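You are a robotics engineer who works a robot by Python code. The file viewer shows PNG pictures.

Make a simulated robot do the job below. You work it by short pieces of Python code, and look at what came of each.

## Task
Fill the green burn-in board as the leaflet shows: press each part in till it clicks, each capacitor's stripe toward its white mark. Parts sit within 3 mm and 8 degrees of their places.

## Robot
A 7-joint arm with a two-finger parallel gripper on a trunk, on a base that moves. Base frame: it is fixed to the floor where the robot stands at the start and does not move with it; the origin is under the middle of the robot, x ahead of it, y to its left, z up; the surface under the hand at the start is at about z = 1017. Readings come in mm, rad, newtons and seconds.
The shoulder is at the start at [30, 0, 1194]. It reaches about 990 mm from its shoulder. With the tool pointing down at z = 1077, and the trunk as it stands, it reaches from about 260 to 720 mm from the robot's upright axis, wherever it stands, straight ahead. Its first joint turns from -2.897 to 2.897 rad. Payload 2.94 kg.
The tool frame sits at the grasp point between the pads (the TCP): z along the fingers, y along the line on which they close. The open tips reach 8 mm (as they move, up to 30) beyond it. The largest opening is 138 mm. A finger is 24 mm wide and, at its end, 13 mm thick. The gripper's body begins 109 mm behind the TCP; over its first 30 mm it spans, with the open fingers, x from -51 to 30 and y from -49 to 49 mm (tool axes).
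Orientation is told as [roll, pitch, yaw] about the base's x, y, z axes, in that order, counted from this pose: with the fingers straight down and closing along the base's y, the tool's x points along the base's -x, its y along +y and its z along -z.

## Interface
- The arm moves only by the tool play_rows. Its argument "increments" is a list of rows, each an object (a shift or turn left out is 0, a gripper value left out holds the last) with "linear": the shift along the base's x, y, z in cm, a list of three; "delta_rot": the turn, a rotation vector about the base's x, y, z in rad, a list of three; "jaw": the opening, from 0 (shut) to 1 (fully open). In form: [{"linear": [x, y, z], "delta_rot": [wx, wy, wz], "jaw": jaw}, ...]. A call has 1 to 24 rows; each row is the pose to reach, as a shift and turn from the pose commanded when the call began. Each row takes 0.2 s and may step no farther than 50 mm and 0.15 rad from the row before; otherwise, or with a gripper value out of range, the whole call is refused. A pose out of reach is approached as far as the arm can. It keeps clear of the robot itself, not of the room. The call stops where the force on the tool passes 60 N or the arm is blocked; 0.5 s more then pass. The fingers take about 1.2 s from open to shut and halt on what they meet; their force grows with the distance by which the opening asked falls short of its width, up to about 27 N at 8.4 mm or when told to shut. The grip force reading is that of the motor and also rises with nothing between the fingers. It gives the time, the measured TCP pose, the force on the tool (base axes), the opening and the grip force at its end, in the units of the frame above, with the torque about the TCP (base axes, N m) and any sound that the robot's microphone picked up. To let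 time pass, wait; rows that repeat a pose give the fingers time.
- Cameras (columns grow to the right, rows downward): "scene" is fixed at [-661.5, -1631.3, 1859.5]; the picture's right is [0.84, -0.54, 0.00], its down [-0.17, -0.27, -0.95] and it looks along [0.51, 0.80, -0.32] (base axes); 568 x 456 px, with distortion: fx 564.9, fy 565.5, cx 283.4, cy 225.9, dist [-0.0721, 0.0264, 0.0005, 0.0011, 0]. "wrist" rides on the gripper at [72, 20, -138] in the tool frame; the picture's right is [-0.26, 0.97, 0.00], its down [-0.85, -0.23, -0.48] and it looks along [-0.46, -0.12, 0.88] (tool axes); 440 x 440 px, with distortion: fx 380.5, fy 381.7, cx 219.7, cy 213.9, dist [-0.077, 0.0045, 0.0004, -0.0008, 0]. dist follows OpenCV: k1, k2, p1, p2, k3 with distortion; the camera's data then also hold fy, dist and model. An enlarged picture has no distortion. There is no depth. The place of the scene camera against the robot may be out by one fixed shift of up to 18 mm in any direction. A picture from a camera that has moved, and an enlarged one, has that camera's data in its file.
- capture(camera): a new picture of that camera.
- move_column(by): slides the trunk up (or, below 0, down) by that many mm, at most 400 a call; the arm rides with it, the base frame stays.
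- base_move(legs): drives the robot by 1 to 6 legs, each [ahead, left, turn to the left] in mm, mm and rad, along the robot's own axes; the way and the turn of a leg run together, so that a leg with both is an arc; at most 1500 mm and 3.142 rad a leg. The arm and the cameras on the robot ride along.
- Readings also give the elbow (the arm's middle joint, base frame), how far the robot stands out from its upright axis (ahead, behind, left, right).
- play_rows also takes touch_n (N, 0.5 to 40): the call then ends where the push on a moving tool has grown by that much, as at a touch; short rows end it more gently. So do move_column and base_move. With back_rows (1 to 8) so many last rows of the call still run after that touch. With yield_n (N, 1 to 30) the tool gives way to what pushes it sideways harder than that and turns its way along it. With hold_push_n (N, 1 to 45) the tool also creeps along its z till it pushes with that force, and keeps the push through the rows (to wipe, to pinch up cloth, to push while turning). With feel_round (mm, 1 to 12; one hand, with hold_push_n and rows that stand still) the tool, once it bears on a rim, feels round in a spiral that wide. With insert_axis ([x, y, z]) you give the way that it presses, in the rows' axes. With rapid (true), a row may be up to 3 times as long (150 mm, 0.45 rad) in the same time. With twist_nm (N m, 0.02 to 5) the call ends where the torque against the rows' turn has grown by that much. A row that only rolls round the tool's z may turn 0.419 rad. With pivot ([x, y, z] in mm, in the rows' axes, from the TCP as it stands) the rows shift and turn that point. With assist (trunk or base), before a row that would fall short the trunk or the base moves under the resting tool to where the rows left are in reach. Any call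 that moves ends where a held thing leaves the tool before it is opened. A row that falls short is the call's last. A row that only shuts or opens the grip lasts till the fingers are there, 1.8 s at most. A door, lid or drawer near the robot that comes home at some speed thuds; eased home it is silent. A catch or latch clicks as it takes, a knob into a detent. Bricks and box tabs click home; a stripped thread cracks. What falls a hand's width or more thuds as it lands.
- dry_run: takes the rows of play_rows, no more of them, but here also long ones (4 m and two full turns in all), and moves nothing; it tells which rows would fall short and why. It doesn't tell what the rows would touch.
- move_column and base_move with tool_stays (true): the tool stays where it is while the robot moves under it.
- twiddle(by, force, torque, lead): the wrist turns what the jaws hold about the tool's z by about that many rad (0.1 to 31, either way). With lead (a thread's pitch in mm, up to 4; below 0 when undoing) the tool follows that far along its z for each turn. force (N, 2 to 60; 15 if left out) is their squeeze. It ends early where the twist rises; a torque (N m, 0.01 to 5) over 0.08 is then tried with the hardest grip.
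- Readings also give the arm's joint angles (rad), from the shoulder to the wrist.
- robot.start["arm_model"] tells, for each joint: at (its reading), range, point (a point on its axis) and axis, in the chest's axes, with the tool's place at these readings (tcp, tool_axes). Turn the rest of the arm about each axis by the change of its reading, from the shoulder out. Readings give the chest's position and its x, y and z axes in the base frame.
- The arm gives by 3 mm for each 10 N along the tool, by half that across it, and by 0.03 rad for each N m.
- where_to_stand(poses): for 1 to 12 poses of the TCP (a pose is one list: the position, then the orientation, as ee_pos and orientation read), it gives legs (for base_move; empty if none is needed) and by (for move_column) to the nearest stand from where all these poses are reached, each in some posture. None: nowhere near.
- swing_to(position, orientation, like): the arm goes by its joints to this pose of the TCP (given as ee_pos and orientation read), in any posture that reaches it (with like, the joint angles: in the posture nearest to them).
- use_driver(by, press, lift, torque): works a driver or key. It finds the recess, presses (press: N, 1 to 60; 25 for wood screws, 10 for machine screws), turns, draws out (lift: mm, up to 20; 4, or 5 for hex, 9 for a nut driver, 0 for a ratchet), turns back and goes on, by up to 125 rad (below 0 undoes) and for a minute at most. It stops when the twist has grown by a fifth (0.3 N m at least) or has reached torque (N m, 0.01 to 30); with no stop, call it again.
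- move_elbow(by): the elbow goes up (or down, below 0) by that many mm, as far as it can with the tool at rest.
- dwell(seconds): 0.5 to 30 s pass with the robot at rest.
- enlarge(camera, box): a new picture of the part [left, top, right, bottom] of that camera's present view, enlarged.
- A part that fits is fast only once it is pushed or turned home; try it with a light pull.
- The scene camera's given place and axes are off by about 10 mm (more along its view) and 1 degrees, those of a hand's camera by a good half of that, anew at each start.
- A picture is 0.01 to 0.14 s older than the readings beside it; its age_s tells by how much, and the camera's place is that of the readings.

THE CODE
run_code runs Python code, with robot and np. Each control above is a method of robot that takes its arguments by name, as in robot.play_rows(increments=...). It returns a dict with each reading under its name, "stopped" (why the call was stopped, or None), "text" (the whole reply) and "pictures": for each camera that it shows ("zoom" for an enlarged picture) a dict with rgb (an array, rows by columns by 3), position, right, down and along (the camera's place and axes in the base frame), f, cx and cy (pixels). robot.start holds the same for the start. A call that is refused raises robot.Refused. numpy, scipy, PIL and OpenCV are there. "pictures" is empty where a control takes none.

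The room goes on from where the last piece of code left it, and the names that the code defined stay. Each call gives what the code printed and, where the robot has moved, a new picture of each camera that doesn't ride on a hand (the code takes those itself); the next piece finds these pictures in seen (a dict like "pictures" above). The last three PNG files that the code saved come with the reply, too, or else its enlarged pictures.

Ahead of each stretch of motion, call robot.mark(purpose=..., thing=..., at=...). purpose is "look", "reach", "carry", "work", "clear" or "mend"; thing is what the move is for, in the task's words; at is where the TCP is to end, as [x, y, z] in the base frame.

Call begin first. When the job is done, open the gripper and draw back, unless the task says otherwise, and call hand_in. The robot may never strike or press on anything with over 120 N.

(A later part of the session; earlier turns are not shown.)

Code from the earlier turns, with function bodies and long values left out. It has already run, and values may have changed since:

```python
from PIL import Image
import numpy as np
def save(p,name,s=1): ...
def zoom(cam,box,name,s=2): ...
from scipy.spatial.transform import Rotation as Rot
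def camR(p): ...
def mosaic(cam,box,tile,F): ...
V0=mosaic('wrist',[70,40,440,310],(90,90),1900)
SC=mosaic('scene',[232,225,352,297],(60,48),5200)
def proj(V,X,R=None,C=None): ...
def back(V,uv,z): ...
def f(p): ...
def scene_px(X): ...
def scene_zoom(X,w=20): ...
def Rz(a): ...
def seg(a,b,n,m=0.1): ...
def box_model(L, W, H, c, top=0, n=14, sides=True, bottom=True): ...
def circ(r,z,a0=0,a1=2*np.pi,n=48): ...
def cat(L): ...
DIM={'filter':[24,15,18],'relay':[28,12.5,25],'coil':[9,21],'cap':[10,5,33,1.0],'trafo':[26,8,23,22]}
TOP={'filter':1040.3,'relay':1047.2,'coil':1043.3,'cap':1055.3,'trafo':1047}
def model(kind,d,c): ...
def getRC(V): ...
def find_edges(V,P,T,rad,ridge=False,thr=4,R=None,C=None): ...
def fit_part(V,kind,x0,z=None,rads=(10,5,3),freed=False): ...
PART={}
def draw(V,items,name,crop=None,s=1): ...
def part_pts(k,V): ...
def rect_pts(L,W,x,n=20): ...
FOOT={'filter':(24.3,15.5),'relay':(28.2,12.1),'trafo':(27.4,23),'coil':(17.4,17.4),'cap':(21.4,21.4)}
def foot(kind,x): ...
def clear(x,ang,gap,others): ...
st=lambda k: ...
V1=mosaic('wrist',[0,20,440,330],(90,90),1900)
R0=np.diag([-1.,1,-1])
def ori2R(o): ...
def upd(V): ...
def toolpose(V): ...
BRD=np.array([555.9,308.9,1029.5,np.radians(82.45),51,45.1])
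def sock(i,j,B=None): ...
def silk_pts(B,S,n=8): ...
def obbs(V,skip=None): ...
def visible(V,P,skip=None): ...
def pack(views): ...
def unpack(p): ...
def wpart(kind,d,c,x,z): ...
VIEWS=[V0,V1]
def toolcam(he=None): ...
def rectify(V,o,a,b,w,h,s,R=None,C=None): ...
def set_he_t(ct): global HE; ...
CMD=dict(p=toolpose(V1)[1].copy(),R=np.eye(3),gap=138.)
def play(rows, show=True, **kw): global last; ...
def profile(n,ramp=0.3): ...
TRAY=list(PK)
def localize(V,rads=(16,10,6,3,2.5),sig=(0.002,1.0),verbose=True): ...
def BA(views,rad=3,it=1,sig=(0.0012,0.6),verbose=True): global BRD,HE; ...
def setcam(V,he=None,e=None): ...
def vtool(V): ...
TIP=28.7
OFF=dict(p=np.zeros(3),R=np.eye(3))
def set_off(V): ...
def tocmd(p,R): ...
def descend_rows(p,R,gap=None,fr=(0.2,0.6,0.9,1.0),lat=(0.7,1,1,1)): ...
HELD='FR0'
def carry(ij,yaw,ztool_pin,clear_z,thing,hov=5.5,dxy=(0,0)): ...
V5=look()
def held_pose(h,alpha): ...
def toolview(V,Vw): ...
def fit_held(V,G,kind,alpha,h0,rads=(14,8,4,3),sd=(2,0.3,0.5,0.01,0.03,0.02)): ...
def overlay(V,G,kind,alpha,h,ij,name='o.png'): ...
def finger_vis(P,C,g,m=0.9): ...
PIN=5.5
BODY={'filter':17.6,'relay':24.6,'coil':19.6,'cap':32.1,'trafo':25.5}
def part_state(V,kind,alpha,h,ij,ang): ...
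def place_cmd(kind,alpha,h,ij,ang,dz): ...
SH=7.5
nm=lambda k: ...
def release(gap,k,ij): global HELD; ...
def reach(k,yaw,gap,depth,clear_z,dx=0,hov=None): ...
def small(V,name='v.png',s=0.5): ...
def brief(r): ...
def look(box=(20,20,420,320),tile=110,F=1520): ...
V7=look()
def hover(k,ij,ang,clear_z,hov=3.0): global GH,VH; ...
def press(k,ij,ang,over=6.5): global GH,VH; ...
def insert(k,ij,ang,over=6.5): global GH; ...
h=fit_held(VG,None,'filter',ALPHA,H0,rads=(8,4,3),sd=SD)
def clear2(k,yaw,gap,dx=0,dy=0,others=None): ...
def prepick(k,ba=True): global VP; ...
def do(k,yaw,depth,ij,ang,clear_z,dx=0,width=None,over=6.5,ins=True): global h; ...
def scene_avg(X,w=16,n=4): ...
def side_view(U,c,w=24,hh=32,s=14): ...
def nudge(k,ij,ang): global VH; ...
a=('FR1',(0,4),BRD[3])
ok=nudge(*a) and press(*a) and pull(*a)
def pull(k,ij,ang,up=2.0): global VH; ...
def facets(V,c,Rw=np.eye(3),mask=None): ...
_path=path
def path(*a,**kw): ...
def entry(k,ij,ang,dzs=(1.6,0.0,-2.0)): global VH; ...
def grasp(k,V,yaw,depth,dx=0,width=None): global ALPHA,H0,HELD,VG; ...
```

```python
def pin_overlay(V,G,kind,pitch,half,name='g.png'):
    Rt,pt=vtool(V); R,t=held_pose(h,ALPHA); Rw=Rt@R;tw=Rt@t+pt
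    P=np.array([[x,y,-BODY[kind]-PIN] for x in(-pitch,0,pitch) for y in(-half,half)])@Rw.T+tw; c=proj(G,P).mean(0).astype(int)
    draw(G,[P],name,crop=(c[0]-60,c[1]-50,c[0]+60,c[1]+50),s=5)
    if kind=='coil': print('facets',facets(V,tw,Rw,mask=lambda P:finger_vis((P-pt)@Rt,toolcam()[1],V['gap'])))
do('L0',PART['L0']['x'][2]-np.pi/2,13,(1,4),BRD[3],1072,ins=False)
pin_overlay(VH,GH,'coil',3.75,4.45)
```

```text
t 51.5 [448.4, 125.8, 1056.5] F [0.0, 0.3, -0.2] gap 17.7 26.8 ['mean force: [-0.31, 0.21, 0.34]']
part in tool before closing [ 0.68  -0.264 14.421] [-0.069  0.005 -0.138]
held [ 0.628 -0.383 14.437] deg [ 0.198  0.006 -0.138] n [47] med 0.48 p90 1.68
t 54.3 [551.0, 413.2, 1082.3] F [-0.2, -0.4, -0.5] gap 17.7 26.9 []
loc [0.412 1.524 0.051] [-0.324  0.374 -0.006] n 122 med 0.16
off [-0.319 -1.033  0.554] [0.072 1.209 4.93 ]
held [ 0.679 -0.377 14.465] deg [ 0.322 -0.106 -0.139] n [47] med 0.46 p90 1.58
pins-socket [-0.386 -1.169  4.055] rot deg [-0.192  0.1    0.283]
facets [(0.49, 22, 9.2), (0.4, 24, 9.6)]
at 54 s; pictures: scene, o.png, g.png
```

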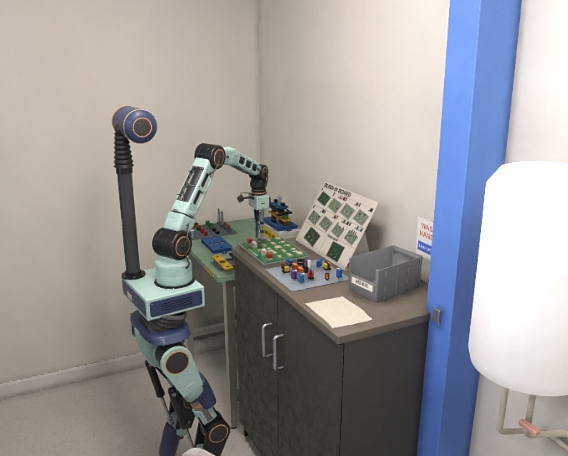

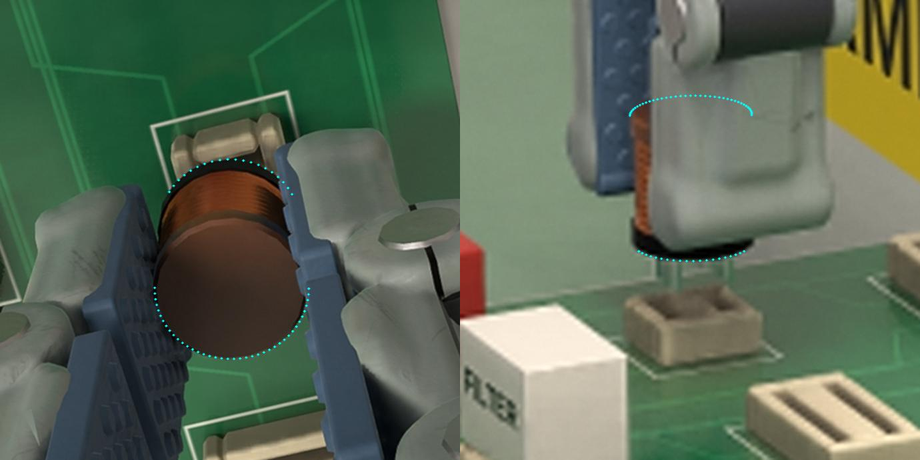

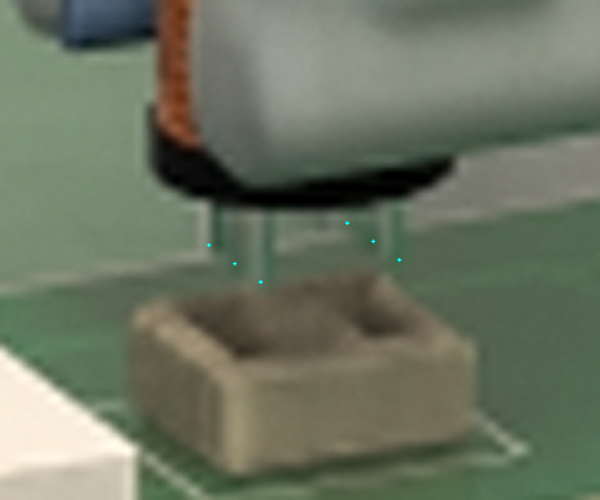

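```python
def insert(k,ij,ang,over=6.5):
    global GH
    ok=entry(k,ij,ang) and press(k,ij,ang,over) and pull(k,ij,ang)
    GH=scene_zoom(sock(*ij)+[0,0,20],20); overlay(VH,GH,PART[k]['kind'],ALPHA,h,ij); Image.open('o.png').resize((800,400) if ok else (1100,550),Image.LANCZOS).save('o.png')
    print('OK' if ok else 'NOT OK'); return ok
ok=insert('L0',(1,4),BRD[3])
```

```text
pins-socket [-0.386 -1.169  4.055] rot deg [-0.192  0.1    0.283]
t 55.4 [551.0, 415.2, 1074.5] F [0.7, 0.4, -1.0] gap 17.7 26.8 []
pins-socket [ 0.082 -0.229 -2.618] rot deg [-0.221  0.095  0.298]
t 56.4 [550.6, 416.1, 1071.8] F [-4.6, -0.8, 12.3] gap 17.7 26.4 ['heard: snap']
pins-socket [-0.     0.186 -5.939] rot deg [-0.281  0.094  0.28 ]
t 57.1 [550.7, 416.2, 1071.8] F [-1.9, -0.3, -2.9] gap 17.7 26.9 []
rise 0.01
OK
at 57 s; pictures: scene, o.png
```

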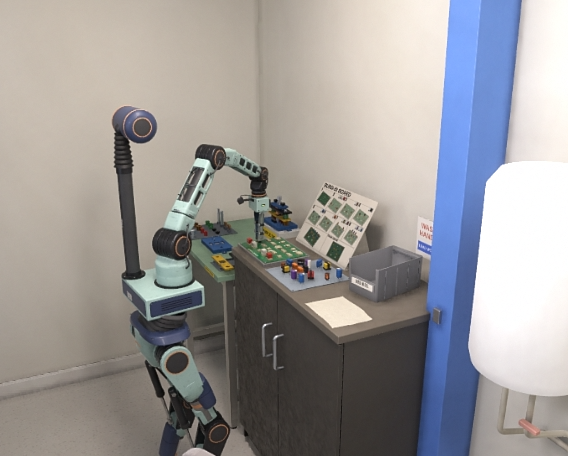

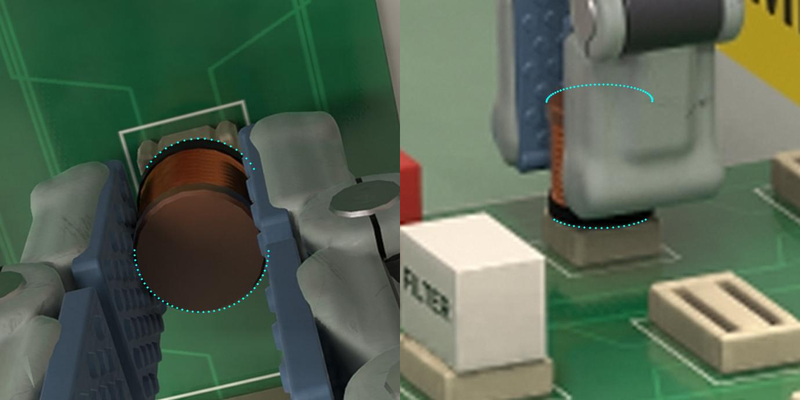

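```python
import os
def cycle(prev,pij,rgap,k,yaw,gap,depth,ij,ang,cz,dx=0,hov=1057,ins=True,over=6.5,width=None):
    print('clear',clear2(k,yaw,gap,dx))
    release(rgap,prev,pij); r=reach(k,yaw,gap,depth,cz+2,dx=dx,hov=hov); assert r['stopped'] is None
    prepick(k); Image.open('v.png').resize((480,360)).save('v.png')
    assert np.linalg.norm(OFF['p'])<3.5 and abs(r['finger_gap']-gap)<1.5
    return do(k,yaw,depth,ij,ang,cz,dx=dx,ins=ins,over=over,width=width)
ok=cycle('L0',(1,4),26,'L2',PART['L2']['x'][2]-np.pi/2,26,13,(0,2),BRD[3],1072)
```

```text
clear [(23.0, 'CB1'), (24.9, 'TR')]
t 58.1 [550.7, 416.2, 1071.8] F [-0.3, 0.1, 1.3] gap 26.3 0.0 ['mean force: [-0.59, 0.02, -0.09]']
t 61.4 [566.5, -65.1, 1086.7] F [0.0, -0.3, 1.0] gap 26.3 0.0 []
off [ 1.102 -1.143 -0.823] [4.12  3.791 1.143]
part in tool [ 0.4    0.608 43.431] ang 95.9000000066647
t 63.2 [564.2, -63.8, 1055.8] F [0.5, -0.1, -0.3] gap 17.3 26.6 ['mean force: [0.23, -0.29, 0.03]']
part in tool before closing [-0.572  0.02  14.211] [ 0.133 -0.086  0.027]
held [-0.633 -0.1   14.229] deg [ 0.602 -0.076  0.033] n [46] med 0.47 p90 1.38
t 66.4 [490.3, 315.7, 1080.4] F [0.4, 0.3, -0.7] gap 17.3 26.8 []
loc [ 1.715 -0.652  0.198] [-0.564 -0.457  0.734] n 148 med 0.1
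off [ 0.991 -0.684  0.588] [ 2.679 -0.137  1.719]
held [-0.592 -0.131 14.259] deg [ 0.721 -0.143  0.031] n [44] med 0.48 p90 1.22
pins-socket [ 0.996 -0.994  4.088] rot deg [-0.453 -0.007  0.098]
pins-socket [ 0.996 -0.994  4.088] rot deg [-0.453 -0.007  0.098]
t 67.3 [489.7, 317.3, 1076.9] F [1.9, -0.2, 0.4] gap 17.3 27.4 []
pins-socket [-0.549 -0.169 -1.239] rot deg [-0.445 -0.168  0.124]
t 68.1 [489.3, 318.7, 1071.1] F [2.2, -0.2, 13.1] gap 17.3 26.8 ['heard: snap']
pins-socket [ 0.197  0.133 -5.983] rot deg [-0.478 -0.383  0.107]
t 68.7 [489.3, 318.7, 1071.1] F [4.8, 0.1, -3.0] gap 17.3 27.2 []
rise -0.01
OK
at 69 s; pictures: scene, v.png, o.png
```

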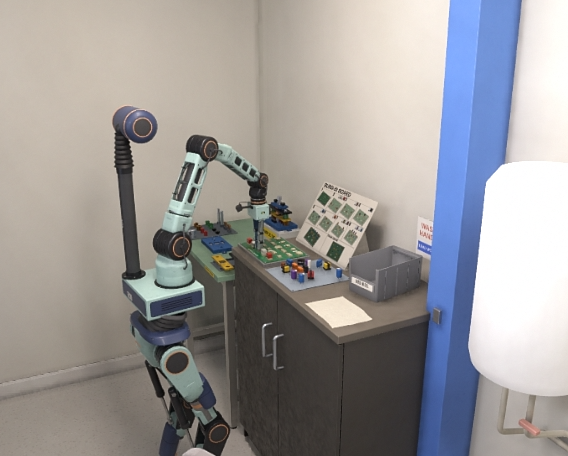

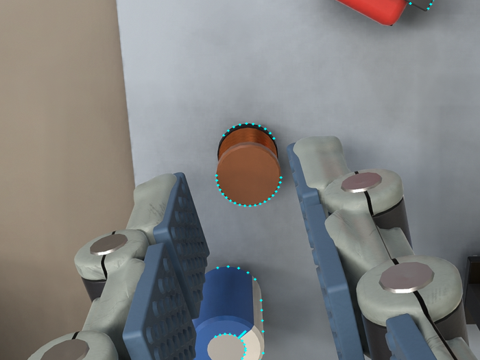

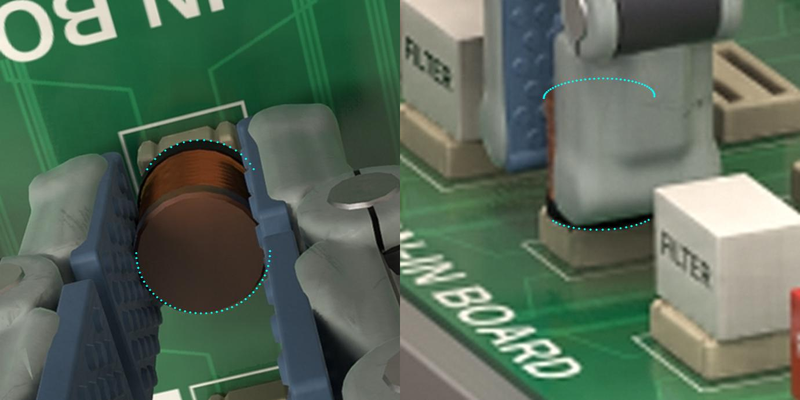

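```python
cycle('L2',(0,2),26,'L1',np.radians(-7),26,13,(1,0),BRD[3],1070,ins=False)
pin_overlay(VH,GH,'coil',3.75,4.45)
```

```text
clear [(6.1, 'TY0'), (12.7, 'RB0')]
t 69.7 [489.2, 318.6, 1071.7] F [0.2, -0.4, 0.3] gap 26.5 0.1 ['mean force: [0.66, 0.11, -0.14]']
t 71.9 [484.3, 121.5, 1085.7] F [-1.3, 0.4, 0.0] gap 26.5 0.1 []
off [-0.899 -0.321 -1.148] [-1.748  0.056 -1.813]
part in tool [-0.829 -0.006 43.025] ang 161.89999999669823
t 73.4 [484.2, 122.5, 1057.3] F [-0.6, 0.1, 0.0] gap 17.6 27.4 ['mean force: [-0.19, 0.05, 0.12]']
part in tool before closing [-1.158 -1.69  15.599] [-0.092 -0.062 -0.121]
held [-1.221 -0.167 15.568] deg [ 0.117 -0.031 -0.118] n [45] med 0.47 p90 1.2
t 76.5 [522.6, 210.4, 1082.0] F [-0.1, -0.7, 0.3] gap 17.6 27.3 []
loc [ 1.623 -0.051 -1.646] [ 0.126 -1.184  0.742] n 163 med 0.18
off [ 0.77   0.472 -0.331] [3.626 0.123 1.349]
held [-1.274 -0.251 15.557] deg [ 0.108  0.175 -0.117] n [46] med 0.32 p90 1.29
pins-socket [0.685 0.591 3.164] rot deg [0.168 0.122 0.077]
facets [(0.48, 20, 15.7), (0.38, 16, 18.6)]
at 77 s; pictures: scene, v.png, o.png, g.png
```

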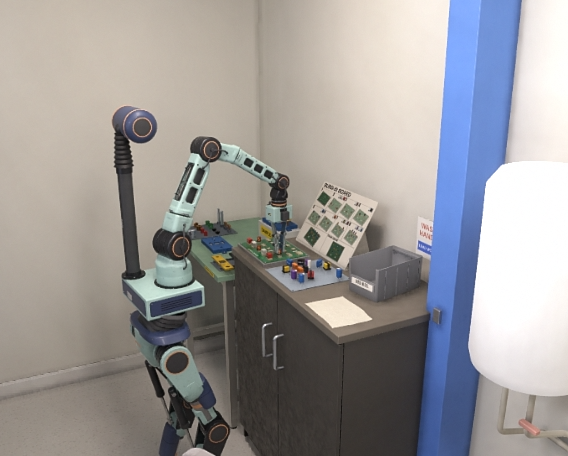

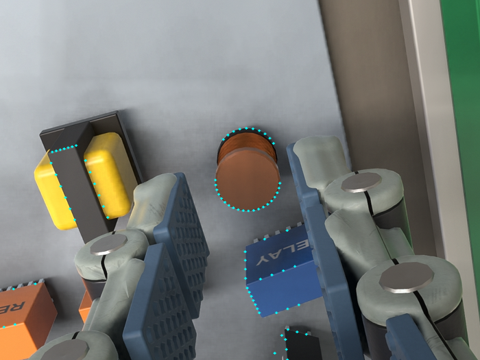

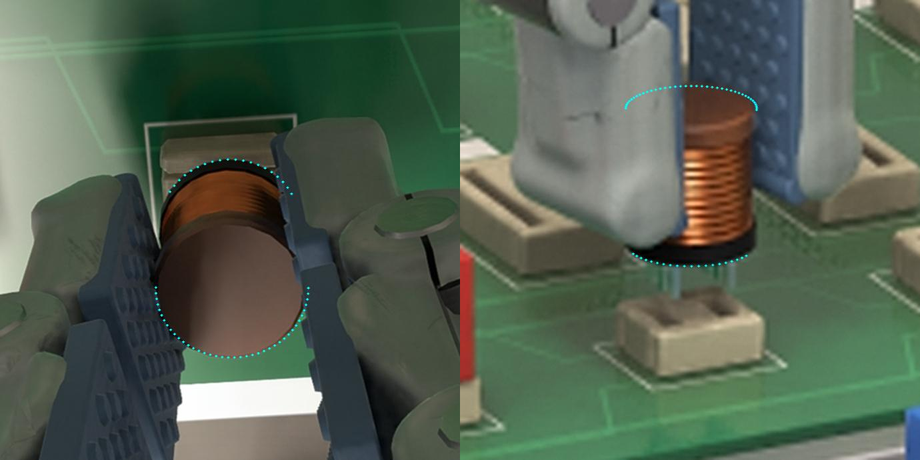

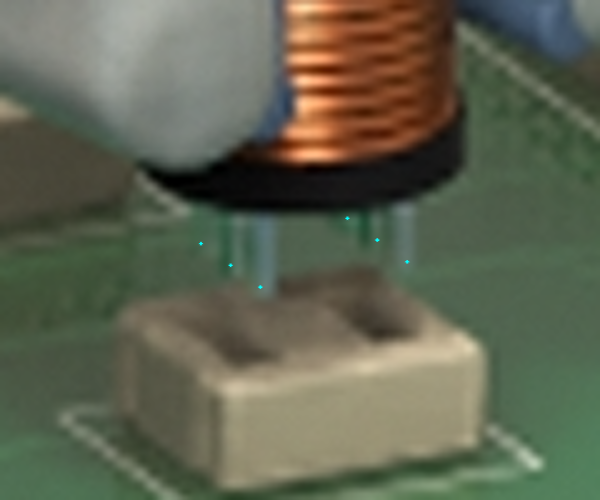

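```python
ok=insert('L1',(1,0),BRD[3])
if ok: ok=cycle('L1',(1,0),24,'RK1',PART['RK1']['x'][2]-np.pi,20,16,(2,1),BRD[3],1070,hov=1060)
```

```text
pins-socket [0.685 0.591 3.164] rot deg [0.168 0.122 0.081]
t 77.3 [523.7, 208.4, 1077.2] F [0.1, -1.0, 3.7] gap 17.6 26.7 []
pins-socket [ 0.647 -1.064 -0.782] rot deg [0.181 0.142 0.17 ]
NOT OK
at 77 s; pictures: scene, o.png
```

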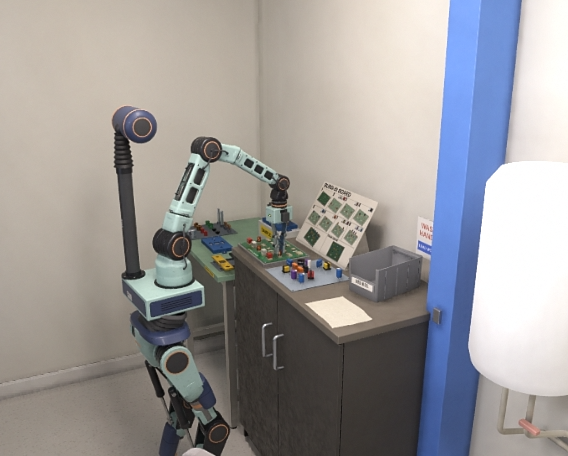

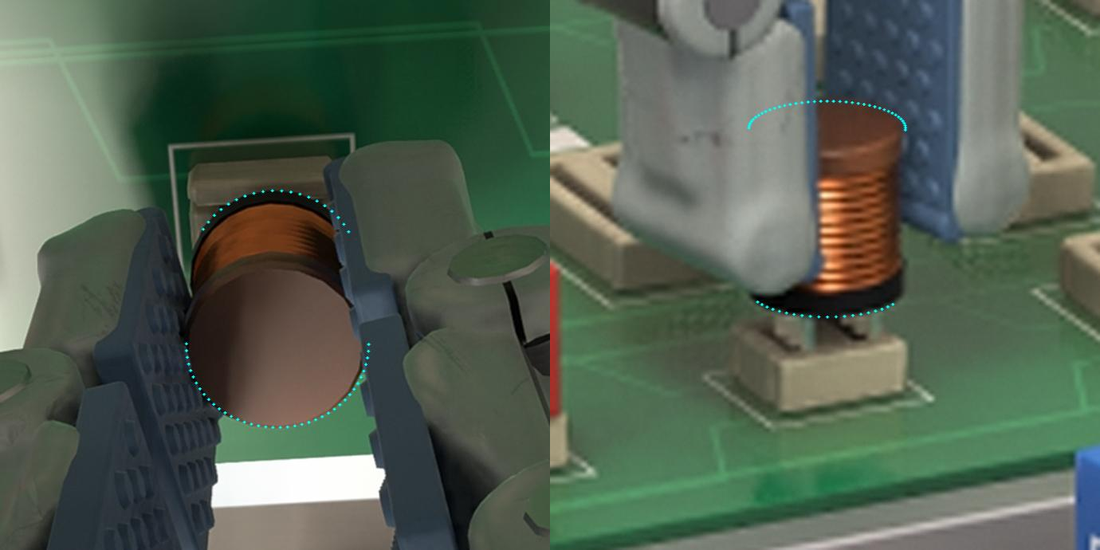

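```python
def press(k,ij,ang,over=6.5):
    global VH,GH
    kd=PART[k]['kind']; zs=BRD[2]+SH+BODY[kd]+h[2]; p=CMD['p'].copy();R=CMD['R']
    d,rot=part_state(VH,kd,ALPHA,h,ij,ang,False); q=p[:2]-0.7*d[:2]
    robot.mark(purpose='work',thing='press the %s in till it clicks'%nm(k),at=[float(q[0]),float(q[1]),float(zs)])
    fr=(0.3,0.6,0.85,1) if d[2]<-1.5 else (0.05,0.3,0.6,0.85,1)
    r=play([(np.r_[q,p[2]+(zs-over-p[2])*f],R,None) for f in fr])
    VH=look(); localize(VH,verbose=False); d,rot=part_state(VH,kd,ALPHA,h,ij,ang)
    return ('snap' in r['text'] or 'click' in r['text'])
def part_state(V,kind,alpha,h,ij,ang,show=True):
    Rt,pt=vtool(V); R,t=held_pose(h,alpha); Rw=Rt@R; tip=Rt@t+pt-Rw[:,2]*(BODY[kind]+PIN); d=tip-sock(*ij)-[0,0,SH]
    rot=Rot.from_matrix(Rw@Rz(ang).T).as_rotvec()
    if show: print('pins-socket',d.round(2),'deg',np.degrees(rot).round(1))
    return d,rot
def entry(k,ij,ang,dzs=(1.0,-1.9)):
    global VH
    kd=PART[k]['kind']; d,rot=part_state(VH,kd,ALPHA,h,ij,ang,False); p=CMD['p'].copy(); zoff=vtool(VH)[1][2]-p[2]
    R=Rz(-rot[2])@CMD['R'] if abs(rot[2])>0.012 else CMD['R']
    q=p[:2]-d[:2]*0.75; z0=p[2]-d[2]+zoff*0.4-0.4
    r=play([(np.r_[q,z0+dz],R,None) for dz in dzs])
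    VH=look(); localize(VH,verbose=False); d,rot=part_state(VH,kd,ALPHA,h,ij,ang)
    return d[2]<-0.6 and np.abs(d@Rz(ang))[:2].max()<1.25
a=('L1',(1,0),BRD[3])
ok=press(*a) and pull(*a); print(ok)
if ok: ok=cycle('L1',(1,0),24,'RK1',PART['RK1']['x'][2]-np.pi,20,16,(2,1),BRD[3],1070,hov=1060)
```

```text
t 78.4 [523.6, 210.1, 1072.5] F [-0.5, 0.3, 13.6] gap 17.6 27.0 ['heard: snap']
pins-socket [ 0.16  0.09 -5.94] deg [ 0.1 -0.   0.2]
t 79.0 [523.8, 210.1, 1072.4] F [0.6, -0.2, -2.7] gap 17.6 26.7 []
rise -0.03
True
clear [(8.4, 'CP1'), (29.9, 'CP1')]
t 80.0 [523.7, 210.6, 1072.1] F [0.0, 0.9, -0.7] gap 24.5 0.0 ['mean force: [0.11, -0.38, 0.07]']
t 82.4 [562.4, 105.5, 1090.1] F [0.1, 0.3, -0.2] gap 20.3 0.0 []
off [0.939 0.49  0.165] [ 1.105 -1.145  0.13 ]
part in tool [ 0.275 -1.65  42.2  ] ang 141.17558608869473
t 84.0 [561.0, 106.2, 1057.4] F [0.2, -0.3, -0.4] gap 12.8 26.5 ['mean force: [0.09, 0.16, -0.02]']
part in tool before closing [-0.088 -0.095 10.483] [ 0.04  -0.037 -0.051]
held [-0.195 -0.459 10.618] deg [-0.313  0.055  0.061] n [53] med 0.51 p90 1.44
t 86.7 [576.8, 253.6, 1082.5] F [-0.1, -0.3, -0.7] gap 12.8 27.0 []
loc [ 0.714  2.685 -0.515] [ 0.051 -1.14   0.131] n 156 med 0.22
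off [ 1.259 -0.56  -0.676] [-0.209 -2.038  2.689]
held [-0.587 -0.435 11.26 ] deg [-0.344  0.757 -0.46 ] n [51] med 0.37 p90 1.41
pins-socket [ 1.57 -0.56  2.82] deg [ 0.  -0.4  0.2]
t 87.4 [574.9, 254.9, 1078.6] F [0.4, -0.7, 1.3] gap 12.8 27.3 []
pins-socket [ 0.19  0.54 -0.66] deg [-0.  -0.7  0.3]
t 88.5 [575.3, 254.3, 1074.0] F [2.2, 0.9, 7.9] gap 12.8 27.3 ['heard: snap']
pins-socket [ 0.14 -0.14 -6.12] deg [ 0.2 -0.7  0.3]
t 89.1 [575.5, 254.3, 1074.0] F [1.3, -0.1, -5.2] gap 12.8 26.9 []
rise 0.01
OK
at 89 s; pictures: scene, v.png, o.png
```

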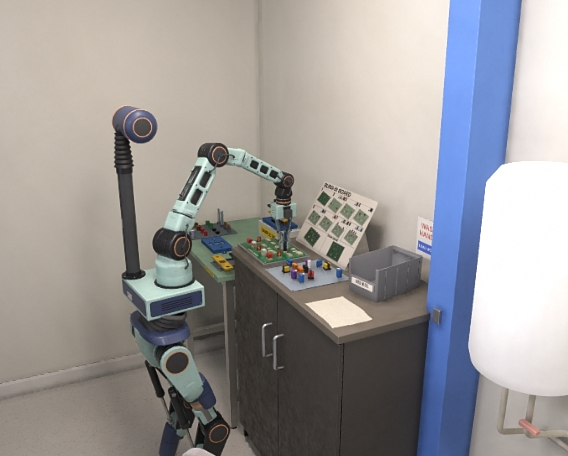

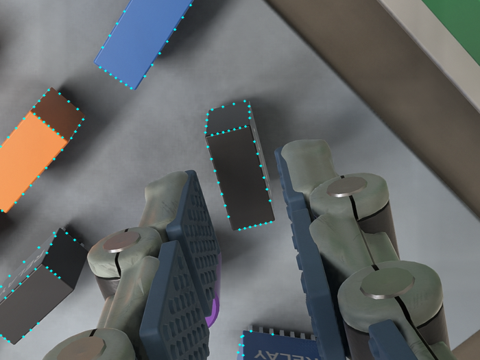

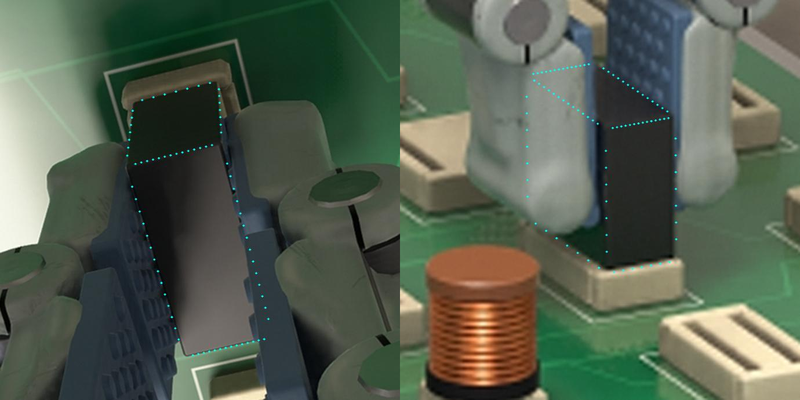

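```python
ok=cycle('RK1',(2,1),22,'RK0',PART['RK0']['x'][2]-np.pi/2,36,16,(1,3),BRD[3],1075,hov=1060,over=7)
```

```text
clear [(8.9, 'RO0'), (7.7, 'CP1')]
t 90.1 [575.6, 254.3, 1074.2] F [0.7, -0.7, 0.6] gap 21.8 0.1 ['mean force: [0.01, -0.19, -0.44]']
t 93.4 [535.0, 35.8, 1089.7] F [-0.2, 0.3, -0.1] gap 35.7 0.0 []
off [-0.249 -0.458 -0.326] [ 3.946 -0.099  2.586]
part in tool [-0.214 -0.205 41.773] ang 79.85461551163144
t 95.2 [534.3, 35.3, 1059.2] F [0.7, -0.5, 0.9] gap 28.8 25.4 ['mean force: [-0.02, 0.17, 0.25]']
part in tool before closing [ 0.73   0.773 12.321] [ 0.128 -0.036  0.03 ]
held [ 0.572 -0.506 12.431] deg [ 0.037  0.05  -0.123] n [56] med 0.6 p90 1.85
t 98.2 [542.9, 362.2, 1085.3] F [0.6, 0.0, -0.4] gap 28.8 24.6 []
loc [ 2.42   0.934 -1.272] [-0.713  0.208 -0.031] n 168 med 0.15
off [-1.413 -1.064  1.092] [ 6.592  1.569 -0.103]
held [ 0.477 -0.509 12.639] deg [-0.079  0.137 -0.187] n [56] med 0.57 p90 1.74
pins-socket [-1.52 -0.81  4.59] deg [ 0.3  0.1 -0. ]
t 98.8 [544.8, 364.6, 1080.0] F [-0.5, 0.1, 3.7] gap 28.8 24.9 []
pins-socket [ 0.17  0.24 -0.77] deg [0.4 0.1 0. ]
t 100.2 [544.1, 363.6, 1074.8] F [-1.4, 2.3, 14.2] gap 28.8 25.4 ['heard: snap']
pins-socket [ 0.17  0.2  -6.  ] deg [ 0.4 -0.   0.1]
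t 100.9 [544.3, 363.7, 1074.8] F [-1.7, 1.0, -3.9] gap 28.8 25.5 []
rise -0.03
OK
at 101 s; pictures: scene, v.png, o.png
```

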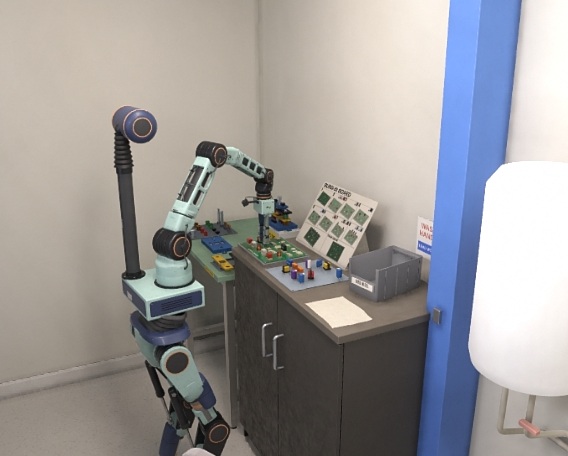

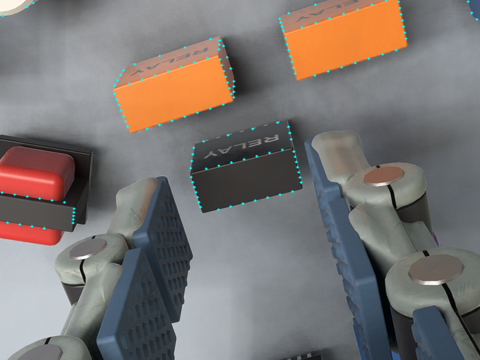

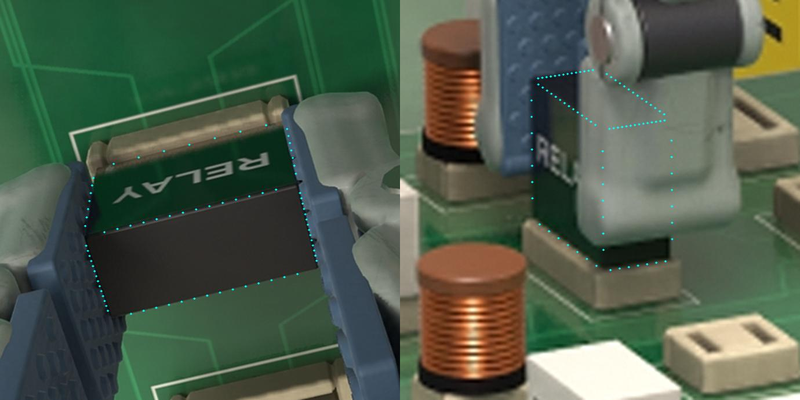

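```python
ok=cycle('RK0',(1,3),36,'RB1',PART['RB1']['x'][2]-np.pi/2,36,16,(2,4),BRD[3],1077,hov=1060,over=7)
```

```text
clear [(9.3, 'CP1'), (26.8, 'TY1')]
t 101.9 [544.5, 363.6, 1075.1] F [0.7, 0.2, 0.2] gap 35.9 0.2 ['mean force: [-0.52, 0.19, -0.41]']
t 104.7 [617.4, 54.9, 1089.6] F [-0.6, -0.1, -0.4] gap 35.9 0.0 []
off [ 0.246  0.074 -1.395] [ 0.509  2.15  -1.791]
part in tool [-0.169 -0.724 40.735] ang 26.475321654552125
t 106.4 [617.8, 55.5, 1060.0] F [0.7, -1.4, -0.7] gap 28.9 27.0 ['mean force: [-0.4, -0.09, -0.22]']
part in tool before closing [-0.697 -1.721 11.979] [-0.044 -0.11  -0.037]
held [-0.555 -0.393 11.866] deg [-0.084 -0.105 -0.23 ] n [56] med 0.4 p90 2.47
t 109.4 [594.7, 409.1, 1083.6] F [-0.7, -0.1, -0.2] gap 28.9 26.6 []
loc [ 2.103  0.881 -0.489] [-0.156 -0.215  0.839] n 101 med 0.12
off [-0.698 -0.893 -0.089] [0.832 4.674 0.149]
held [-0.784 -0.443 12.121] deg [-0.279 -0.222 -0.151] n [56] med 0.52 p90 1.55
pins-socket [-0.81 -0.81  3.41] deg [0.1 0.2 0. ]
t 110.2 [594.3, 408.4, 1080.4] F [-1.4, 0.0, 3.2] gap 28.9 26.9 []
pins-socket [-0.17  0.51 -0.18] deg [ 0.1  0.2 -0. ]
NOT OK
at 110 s; pictures: scene, v.png, o.png
```

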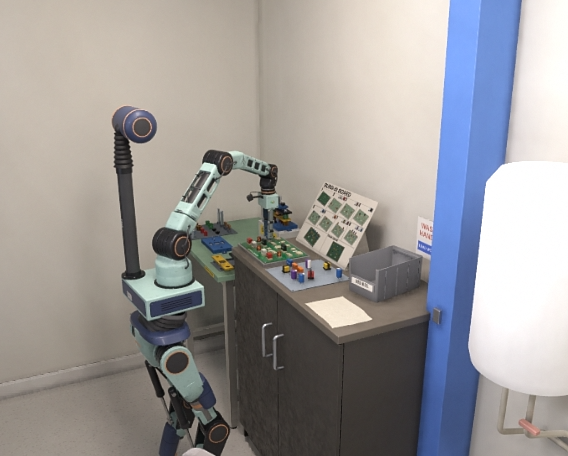

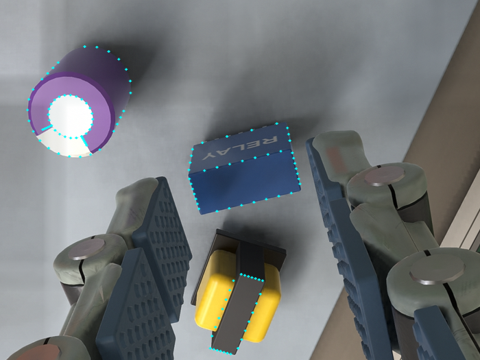

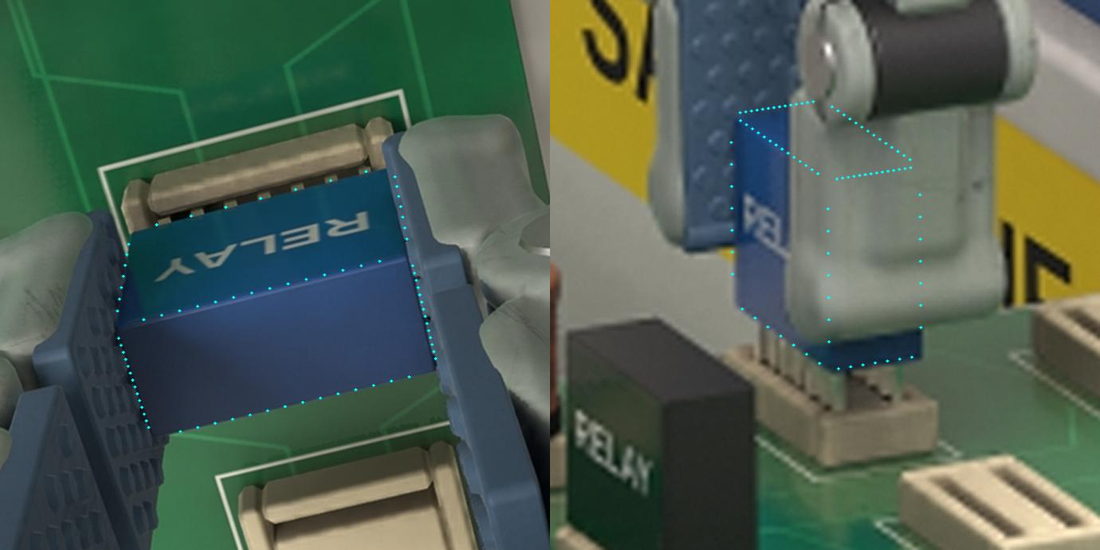

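```python
h[0]=-0.85;h[2]=12.1
a=('RB1',(2,4),BRD[3])
ok=press(*a,over=7) and pull(*a); print(ok)
GH=scene_zoom(sock(2,4)+[0,0,20],20); overlay(VH,GH,'relay',ALPHA,h,(2,4)); Image.open('o.png').resize((800,400)).save('o.png')
```

```text
t 111.5 [594.5, 409.5, 1075.5] F [-4.1, 1.1, 12.9] gap 28.9 27.0 ['heard: snap']
pins-socket [ 0.14  0.63 -5.61] deg [0.3 0.1 0. ]
t 112.1 [594.6, 409.6, 1075.5] F [-2.4, 0.9, -3.9] gap 28.9 27.1 []
rise 0.03
True
at 112 s; pictures: scene, o.png
```

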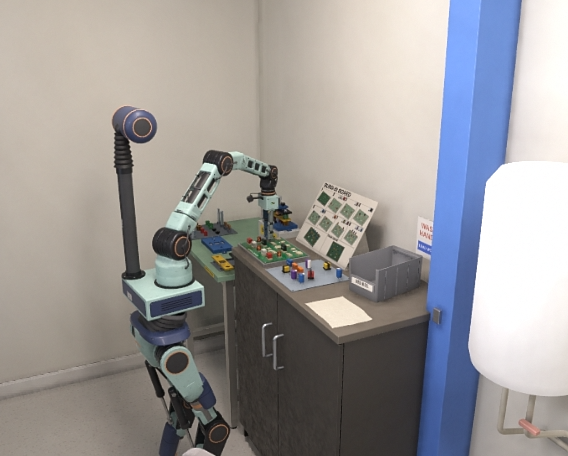

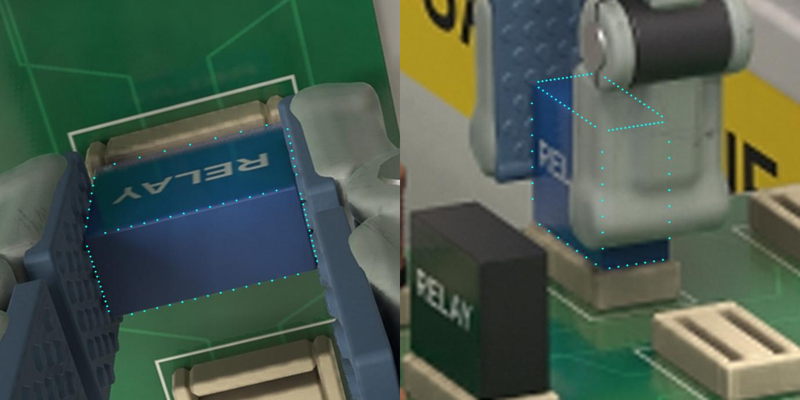

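```python
def entry(k,ij,ang,dzs=(1.0,-1.9)):
    global VH
    kd=PART[k]['kind']; d,rot=part_state(VH,kd,ALPHA,h,ij,ang,False); p=CMD['p'].copy(); zoff=vtool(VH)[1][2]-p[2]
    R=Rz(-rot[2])@CMD['R'] if abs(rot[2])>0.012 else CMD['R']
    q=p[:2]-d[:2]*0.75; z0=p[2]-d[2]+zoff*0.4-0.4
    r=play([(np.r_[q,z0+dz],R,None) for dz in dzs])
    VH=look(); localize(VH,verbose=False); d,rot=part_state(VH,kd,ALPHA,h,ij,ang); e=np.abs(d@Rz(ang))[:2].max()
    return (d[2]<-0.6 and e<1.25) or e<0.7
ok=cycle('RB1',(2,4),36,'RB0',PART['RB0']['x'][2]-np.pi,22,16,(2,0),BRD[3],1077,hov=1060,over=7)
```

```text
clear [(22.8, 'RO1'), (27.4, 'RO1')]
t 113.1 [594.8, 409.5, 1075.8] F [-0.5, 0.0, -0.3] gap 36.1 0.1 ['mean force: [-0.78, -0.29, -0.34]']
t 116.2 [519.2, 124.2, 1088.6] F [0.3, 0.8, 0.2] gap 22.2 0.0 []
off [ 1.165 -0.11  -0.338] [ 2.577  0.419 -4.303]
part in tool [ 0.114 -1.499 41.902] ang 90.98025923439016
t 117.9 [520.1, 123.8, 1059.9] F [0.2, -0.1, -0.1] gap 12.6 26.7 ['mean force: [0.05, 0.24, 0.06]']
part in tool before closing [ 0.223 -1.402 12.101] [ 0.055  0.066 -0.052]
held [ 0.105 -0.513 12.13 ] deg [0.027 0.24  0.503] n [53] med 0.72 p90 1.96
t 119.8 [570.1, 201.6, 1084.4] F [0.2, -0.8, -0.2] gap 12.6 26.6 []
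loc [ 0.166  3.607 -1.24 ] [ 0.205 -0.831  0.126] n 115 med 0.24
off [ 1.077 -0.314  0.031] [-0.073  5.068  3.603]
held [ 0.012 -0.529 12.177] deg [0.528 0.622 0.578] n [53] med 0.52 p90 1.37
pins-socket [ 0.86 -0.14  3.53] deg [0.2 0.3 0.2]
t 120.5 [568.6, 201.7, 1079.6] F [-0.8, -0.3, 3.0] gap 12.6 27.1 []
pins-socket [ 0.31 -0.27 -1.01] deg [0.3 0.4 0.2]
t 121.6 [568.6, 202.3, 1074.2] F [-0.2, -1.4, 11.5] gap 12.6 27.4 ['heard: snap']
pins-socket [ 0.15  0.07 -6.12] deg [ 0.2 -0.1  0.2]
t 122.3 [568.8, 202.4, 1074.2] F [2.0, -1.5, -3.4] gap 12.6 26.6 []
rise 0.03
OK
at 122 s; pictures: scene, v.png, o.png
```

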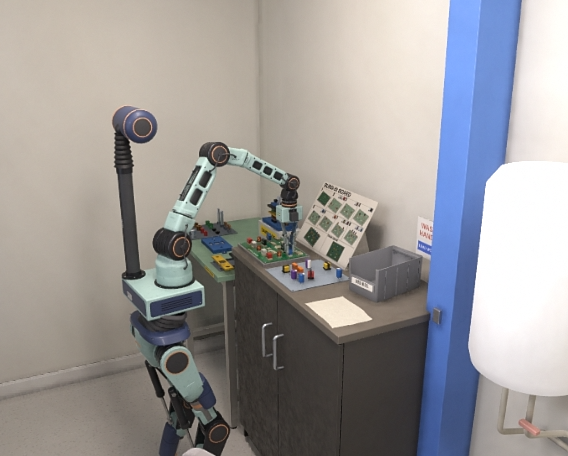

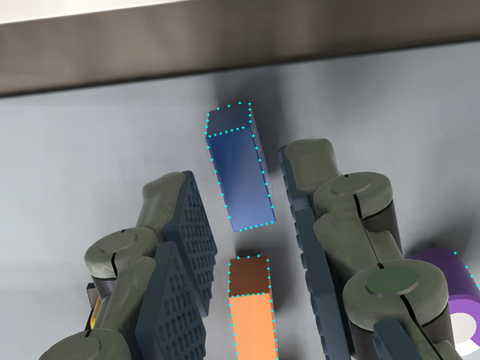

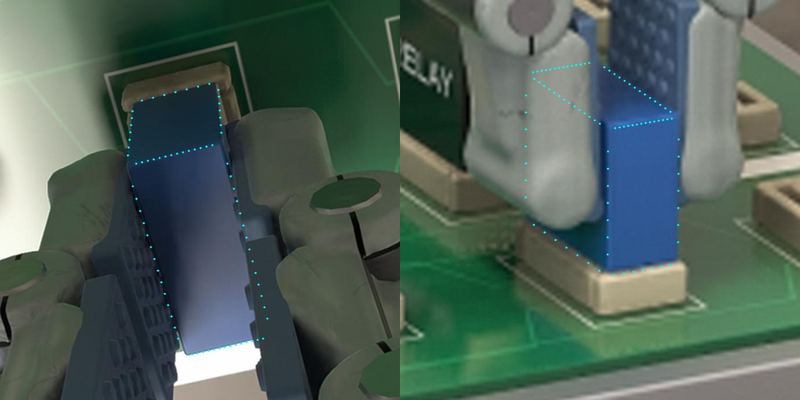

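```python
ok=cycle('RB0',(2,0),22,'RO0',PART['RO0']['x'][2]-np.pi,22,16,(1,1),BRD[3],1077,hov=1060,over=7)
print(clear2('RO1',PART['RO1']['x'][2]-np.pi,19),clear2('RO1',PART['RO1']['x'][2]-np.pi/2,36))
```

```text
clear [(13.5, 'CP0'), (20.2, 'RO1')]
t 123.3 [568.6, 202.7, 1074.3] F [-0.7, 0.3, 0.8] gap 21.6 0.0 ['mean force: [-0.05, -0.43, -0.15]']
t 125.4 [507.1, 26.7, 1089.8] F [0.8, 0.3, -0.8] gap 21.6 0.0 []
off [ 2.496 -0.37  -0.601] [-2.4    1.597  4.382]
part in tool [ 0.279 -2.913 41.715] ang 82.78757213279054
t 127.2 [504.8, 27.9, 1058.5] F [-0.5, -0.2, -0.2] gap 12.8 27.2 ['mean force: [0.19, 0.06, -0.08]']
part in tool before closing [ 0.241 -0.491 11.126] [-0.071  0.179 -0.23 ]
held [ 0.374 -0.344 10.915] deg [-0.034  0.095 -0.352] n [57] med 0.32 p90 1.65
t 129.9 [530.3, 260.1, 1081.3] F [0.9, 0.3, -0.6] gap 12.8 27.2 []
loc [ 0.046  2.333 -0.322] [ 1.491 -0.349 -0.591] n 148 med 0.18
off [ 1.3    1.248 -1.764] [-1.217  3.393  3.49 ]
held [ 0.05  -0.392 11.105] deg [-0.466  0.836 -0.477] n [55] med 0.34 p90 1.16
pins-socket [1.19 1.26 1.74] deg [0.  0.1 0.2]
t 130.6 [529.0, 259.1, 1077.7] F [-0.8, 0.7, 2.6] gap 12.8 26.4 []
pins-socket [ 0.13 -0.06 -0.53] deg [0.1 0.2 0.2]
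t 131.8 [528.1, 258.4, 1073.3] F [-1.4, 0.8, 11.5] gap 12.8 27.2 ['heard: snap']
pins-socket [ 0.1  -0.29 -5.85] deg [0.1 0.1 0.2]
t 132.4 [528.3, 258.5, 1073.4] F [0.2, -0.2, -5.0] gap 12.8 26.7 []
rise 0.02
OK
[(4.0, 'TY0'), (26.6, 'CP1')] [(15.7, 'TY0'), (16.0, 'TY0')]
at 132 s; pictures: scene, v.png, o.png
```

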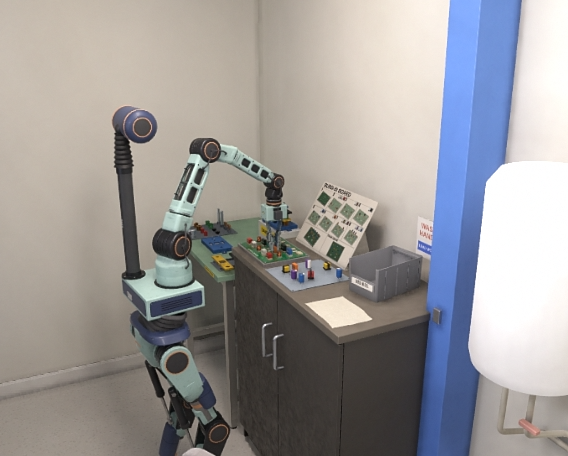

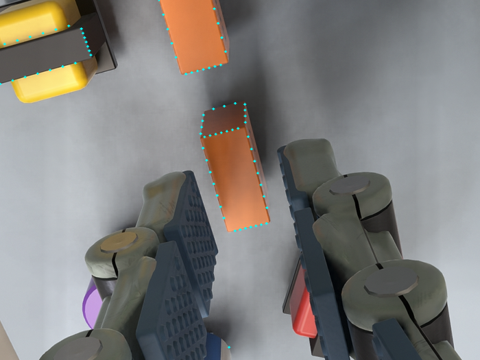

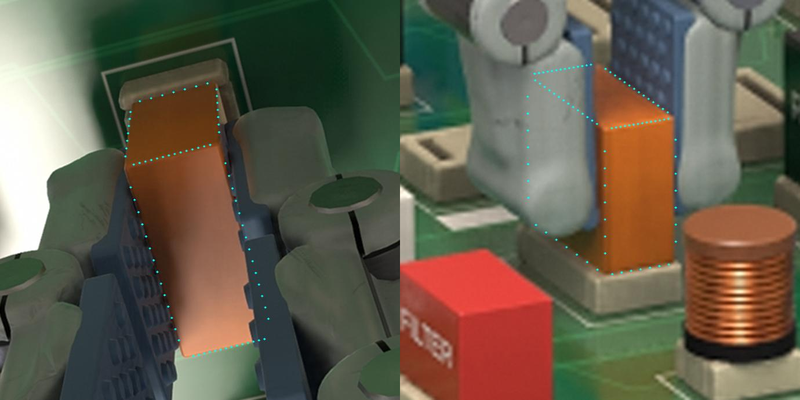

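```python
def tr_sheet(items,name='t.png',hw=27,sz=380):
    ims=[]
    for k,V in items:
        c=np.r_[PART[k]['x'][:2],1037]; u=proj(V,c)[0].astype(int); w=int(hw*V['f']/np.linalg.norm(V['C']-c)); H_,W_=V['rgb'].shape[:2]; u=np.clip(u,w,[W_-w,H_-w])
        draw(V,[part_pts(k,V)],'/tmp/t.jpg',crop=(u[0]-w,u[1]-w,u[0]+w,u[1]+w),s=sz/2/w); ims.append(np.array(Image.open('/tmp/t.jpg').resize((sz,sz))))
    Image.fromarray(np.vstack([np.hstack(ims[:3]),np.hstack(ims[3:6])])).save(name)
print(TOP,DIM['trafo'],len(VIEWS))
TI=[('TY0',SC),('TY1',SC),('TR',SC),('TY0',V1),('TY1',V7),('TR',VIEWS[8])]
tr_sheet(TI)
```

```text
{'filter': 1039.3780819871179, 'relay': 1046.3872712327009, 'coil': 1041.2190824335967, 'cap': 1053.8110946766471, 'trafo': 1047.4422568412658} [27.649  8.917 23.414 22.396] 17
at 132 s; pictures: t.png
```

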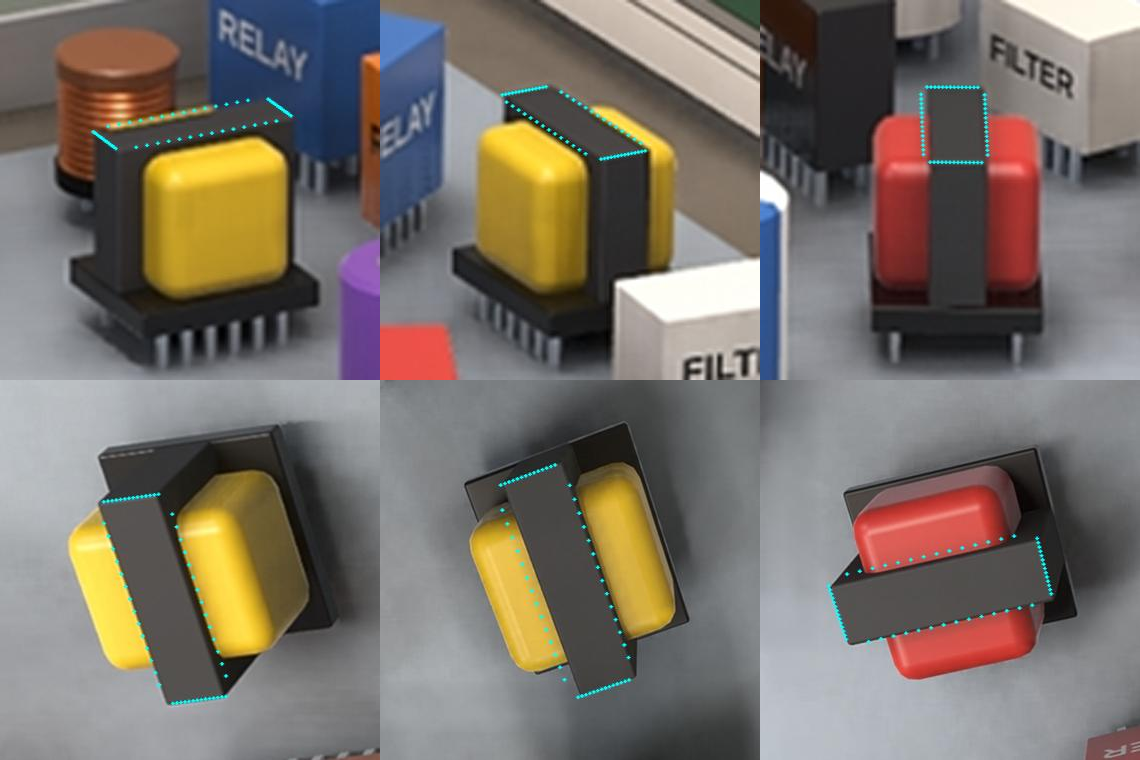

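```python
_model=model
def rayhit(C,P,c,hs):
    o=C-np.array(c);d=P-C;d=np.where(np.abs(d)<1e-9,1e-9,d);hs=np.array(hs);t1=(-hs-o)/d;t2=(hs-o)/d;tn=np.minimum(t1,t2).max(1);tf=np.maximum(t1,t2).min(1)
    return (tn<tf)&(tn<1)&(tf>0)
def tr_raw(d,c):
    l=d[0]/2;w=d[1]/2;wb=d[3]/2;A=[];B=[]
    for s in(-1,1):
        near=s*c[1]>4; A.append(seg((-8,s*w,-d[4]*near),(8,s*w,-d[4]*near),12,0))
        if s*c[0]<14: A.append(seg((s*l,-w,0),(s*l,w,0),10,0.15))
        z=-d[2] if s*c[1]>12 else -d[2]+d[5]; B.append(seg((-l,s*wb,z),(l,s*wb,z),14,0.06))
        z=-d[2] if s*c[0]>14 else -d[2]+d[5]; B.append(seg((s*l,-wb,z),(s*l,wb,z),14,0.06))
    return cat(A),cat(B)
TR0=np.array([27.7,8.0,25.6,24.5,2.3,3.3])
def model(kind,d,c):
    if kind!='trafo': return _model(kind,d,c)
    A,B=tr_raw(d,c); B0=tr_raw(TR0,c)[1][0]
    v=~(rayhit(c,B0,[0,0,-12],[10.3,12,10])|rayhit(c,B0,[0,0,-10.5],[14,4.5,11]))
    return cat([A,(B[0][v],B[1][v])])
DIM['trafo']=TR0.copy()
for rad in(6,5,4,3,2.5): BA(VIEWS,rad,sig=(0.002,0.7),verbose=False)
print(TOP,DIM['trafo'],BRD,[(k,PART[k]['x'][:2],np.degrees(PART[k]['x'][2]).round(1)) for k in TRAY])
tr_sheet(TI,sz=300)
```

```text
{'filter': 1039.3323592597667, 'relay': 1046.3400657158, 'coil': 1041.1576660239225, 'cap': 1053.7680557301758, 'trafo': 1047.213795043973} [27.896  8.005 25.324 23.818  1.615  3.336] [ 559.371  309.296 1029.496    1.444   51.996   46.021] [('RO1', array([510.275,  74.612]), np.float64(82.6)), ('TY0', array([470.15 ,  79.022]), np.float64(-6.9)), ('TY1', array([623.471,  13.826]), np.float64(82.8)), ('TR', array([515.936, -23.762]), np.float64(55.0)), ('CP0', array([459.027,   6.399]), np.float64(-10.4)), ('CB0', array([464.277, -36.46 ]), np.float64(-15.3)), ('CP1', array([569.813,  67.007]), np.float64(-99.7)), ('CB1',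 array([611.867, -77.342]), np.float64(80.5))]
at 132 s; pictures: t.png
```

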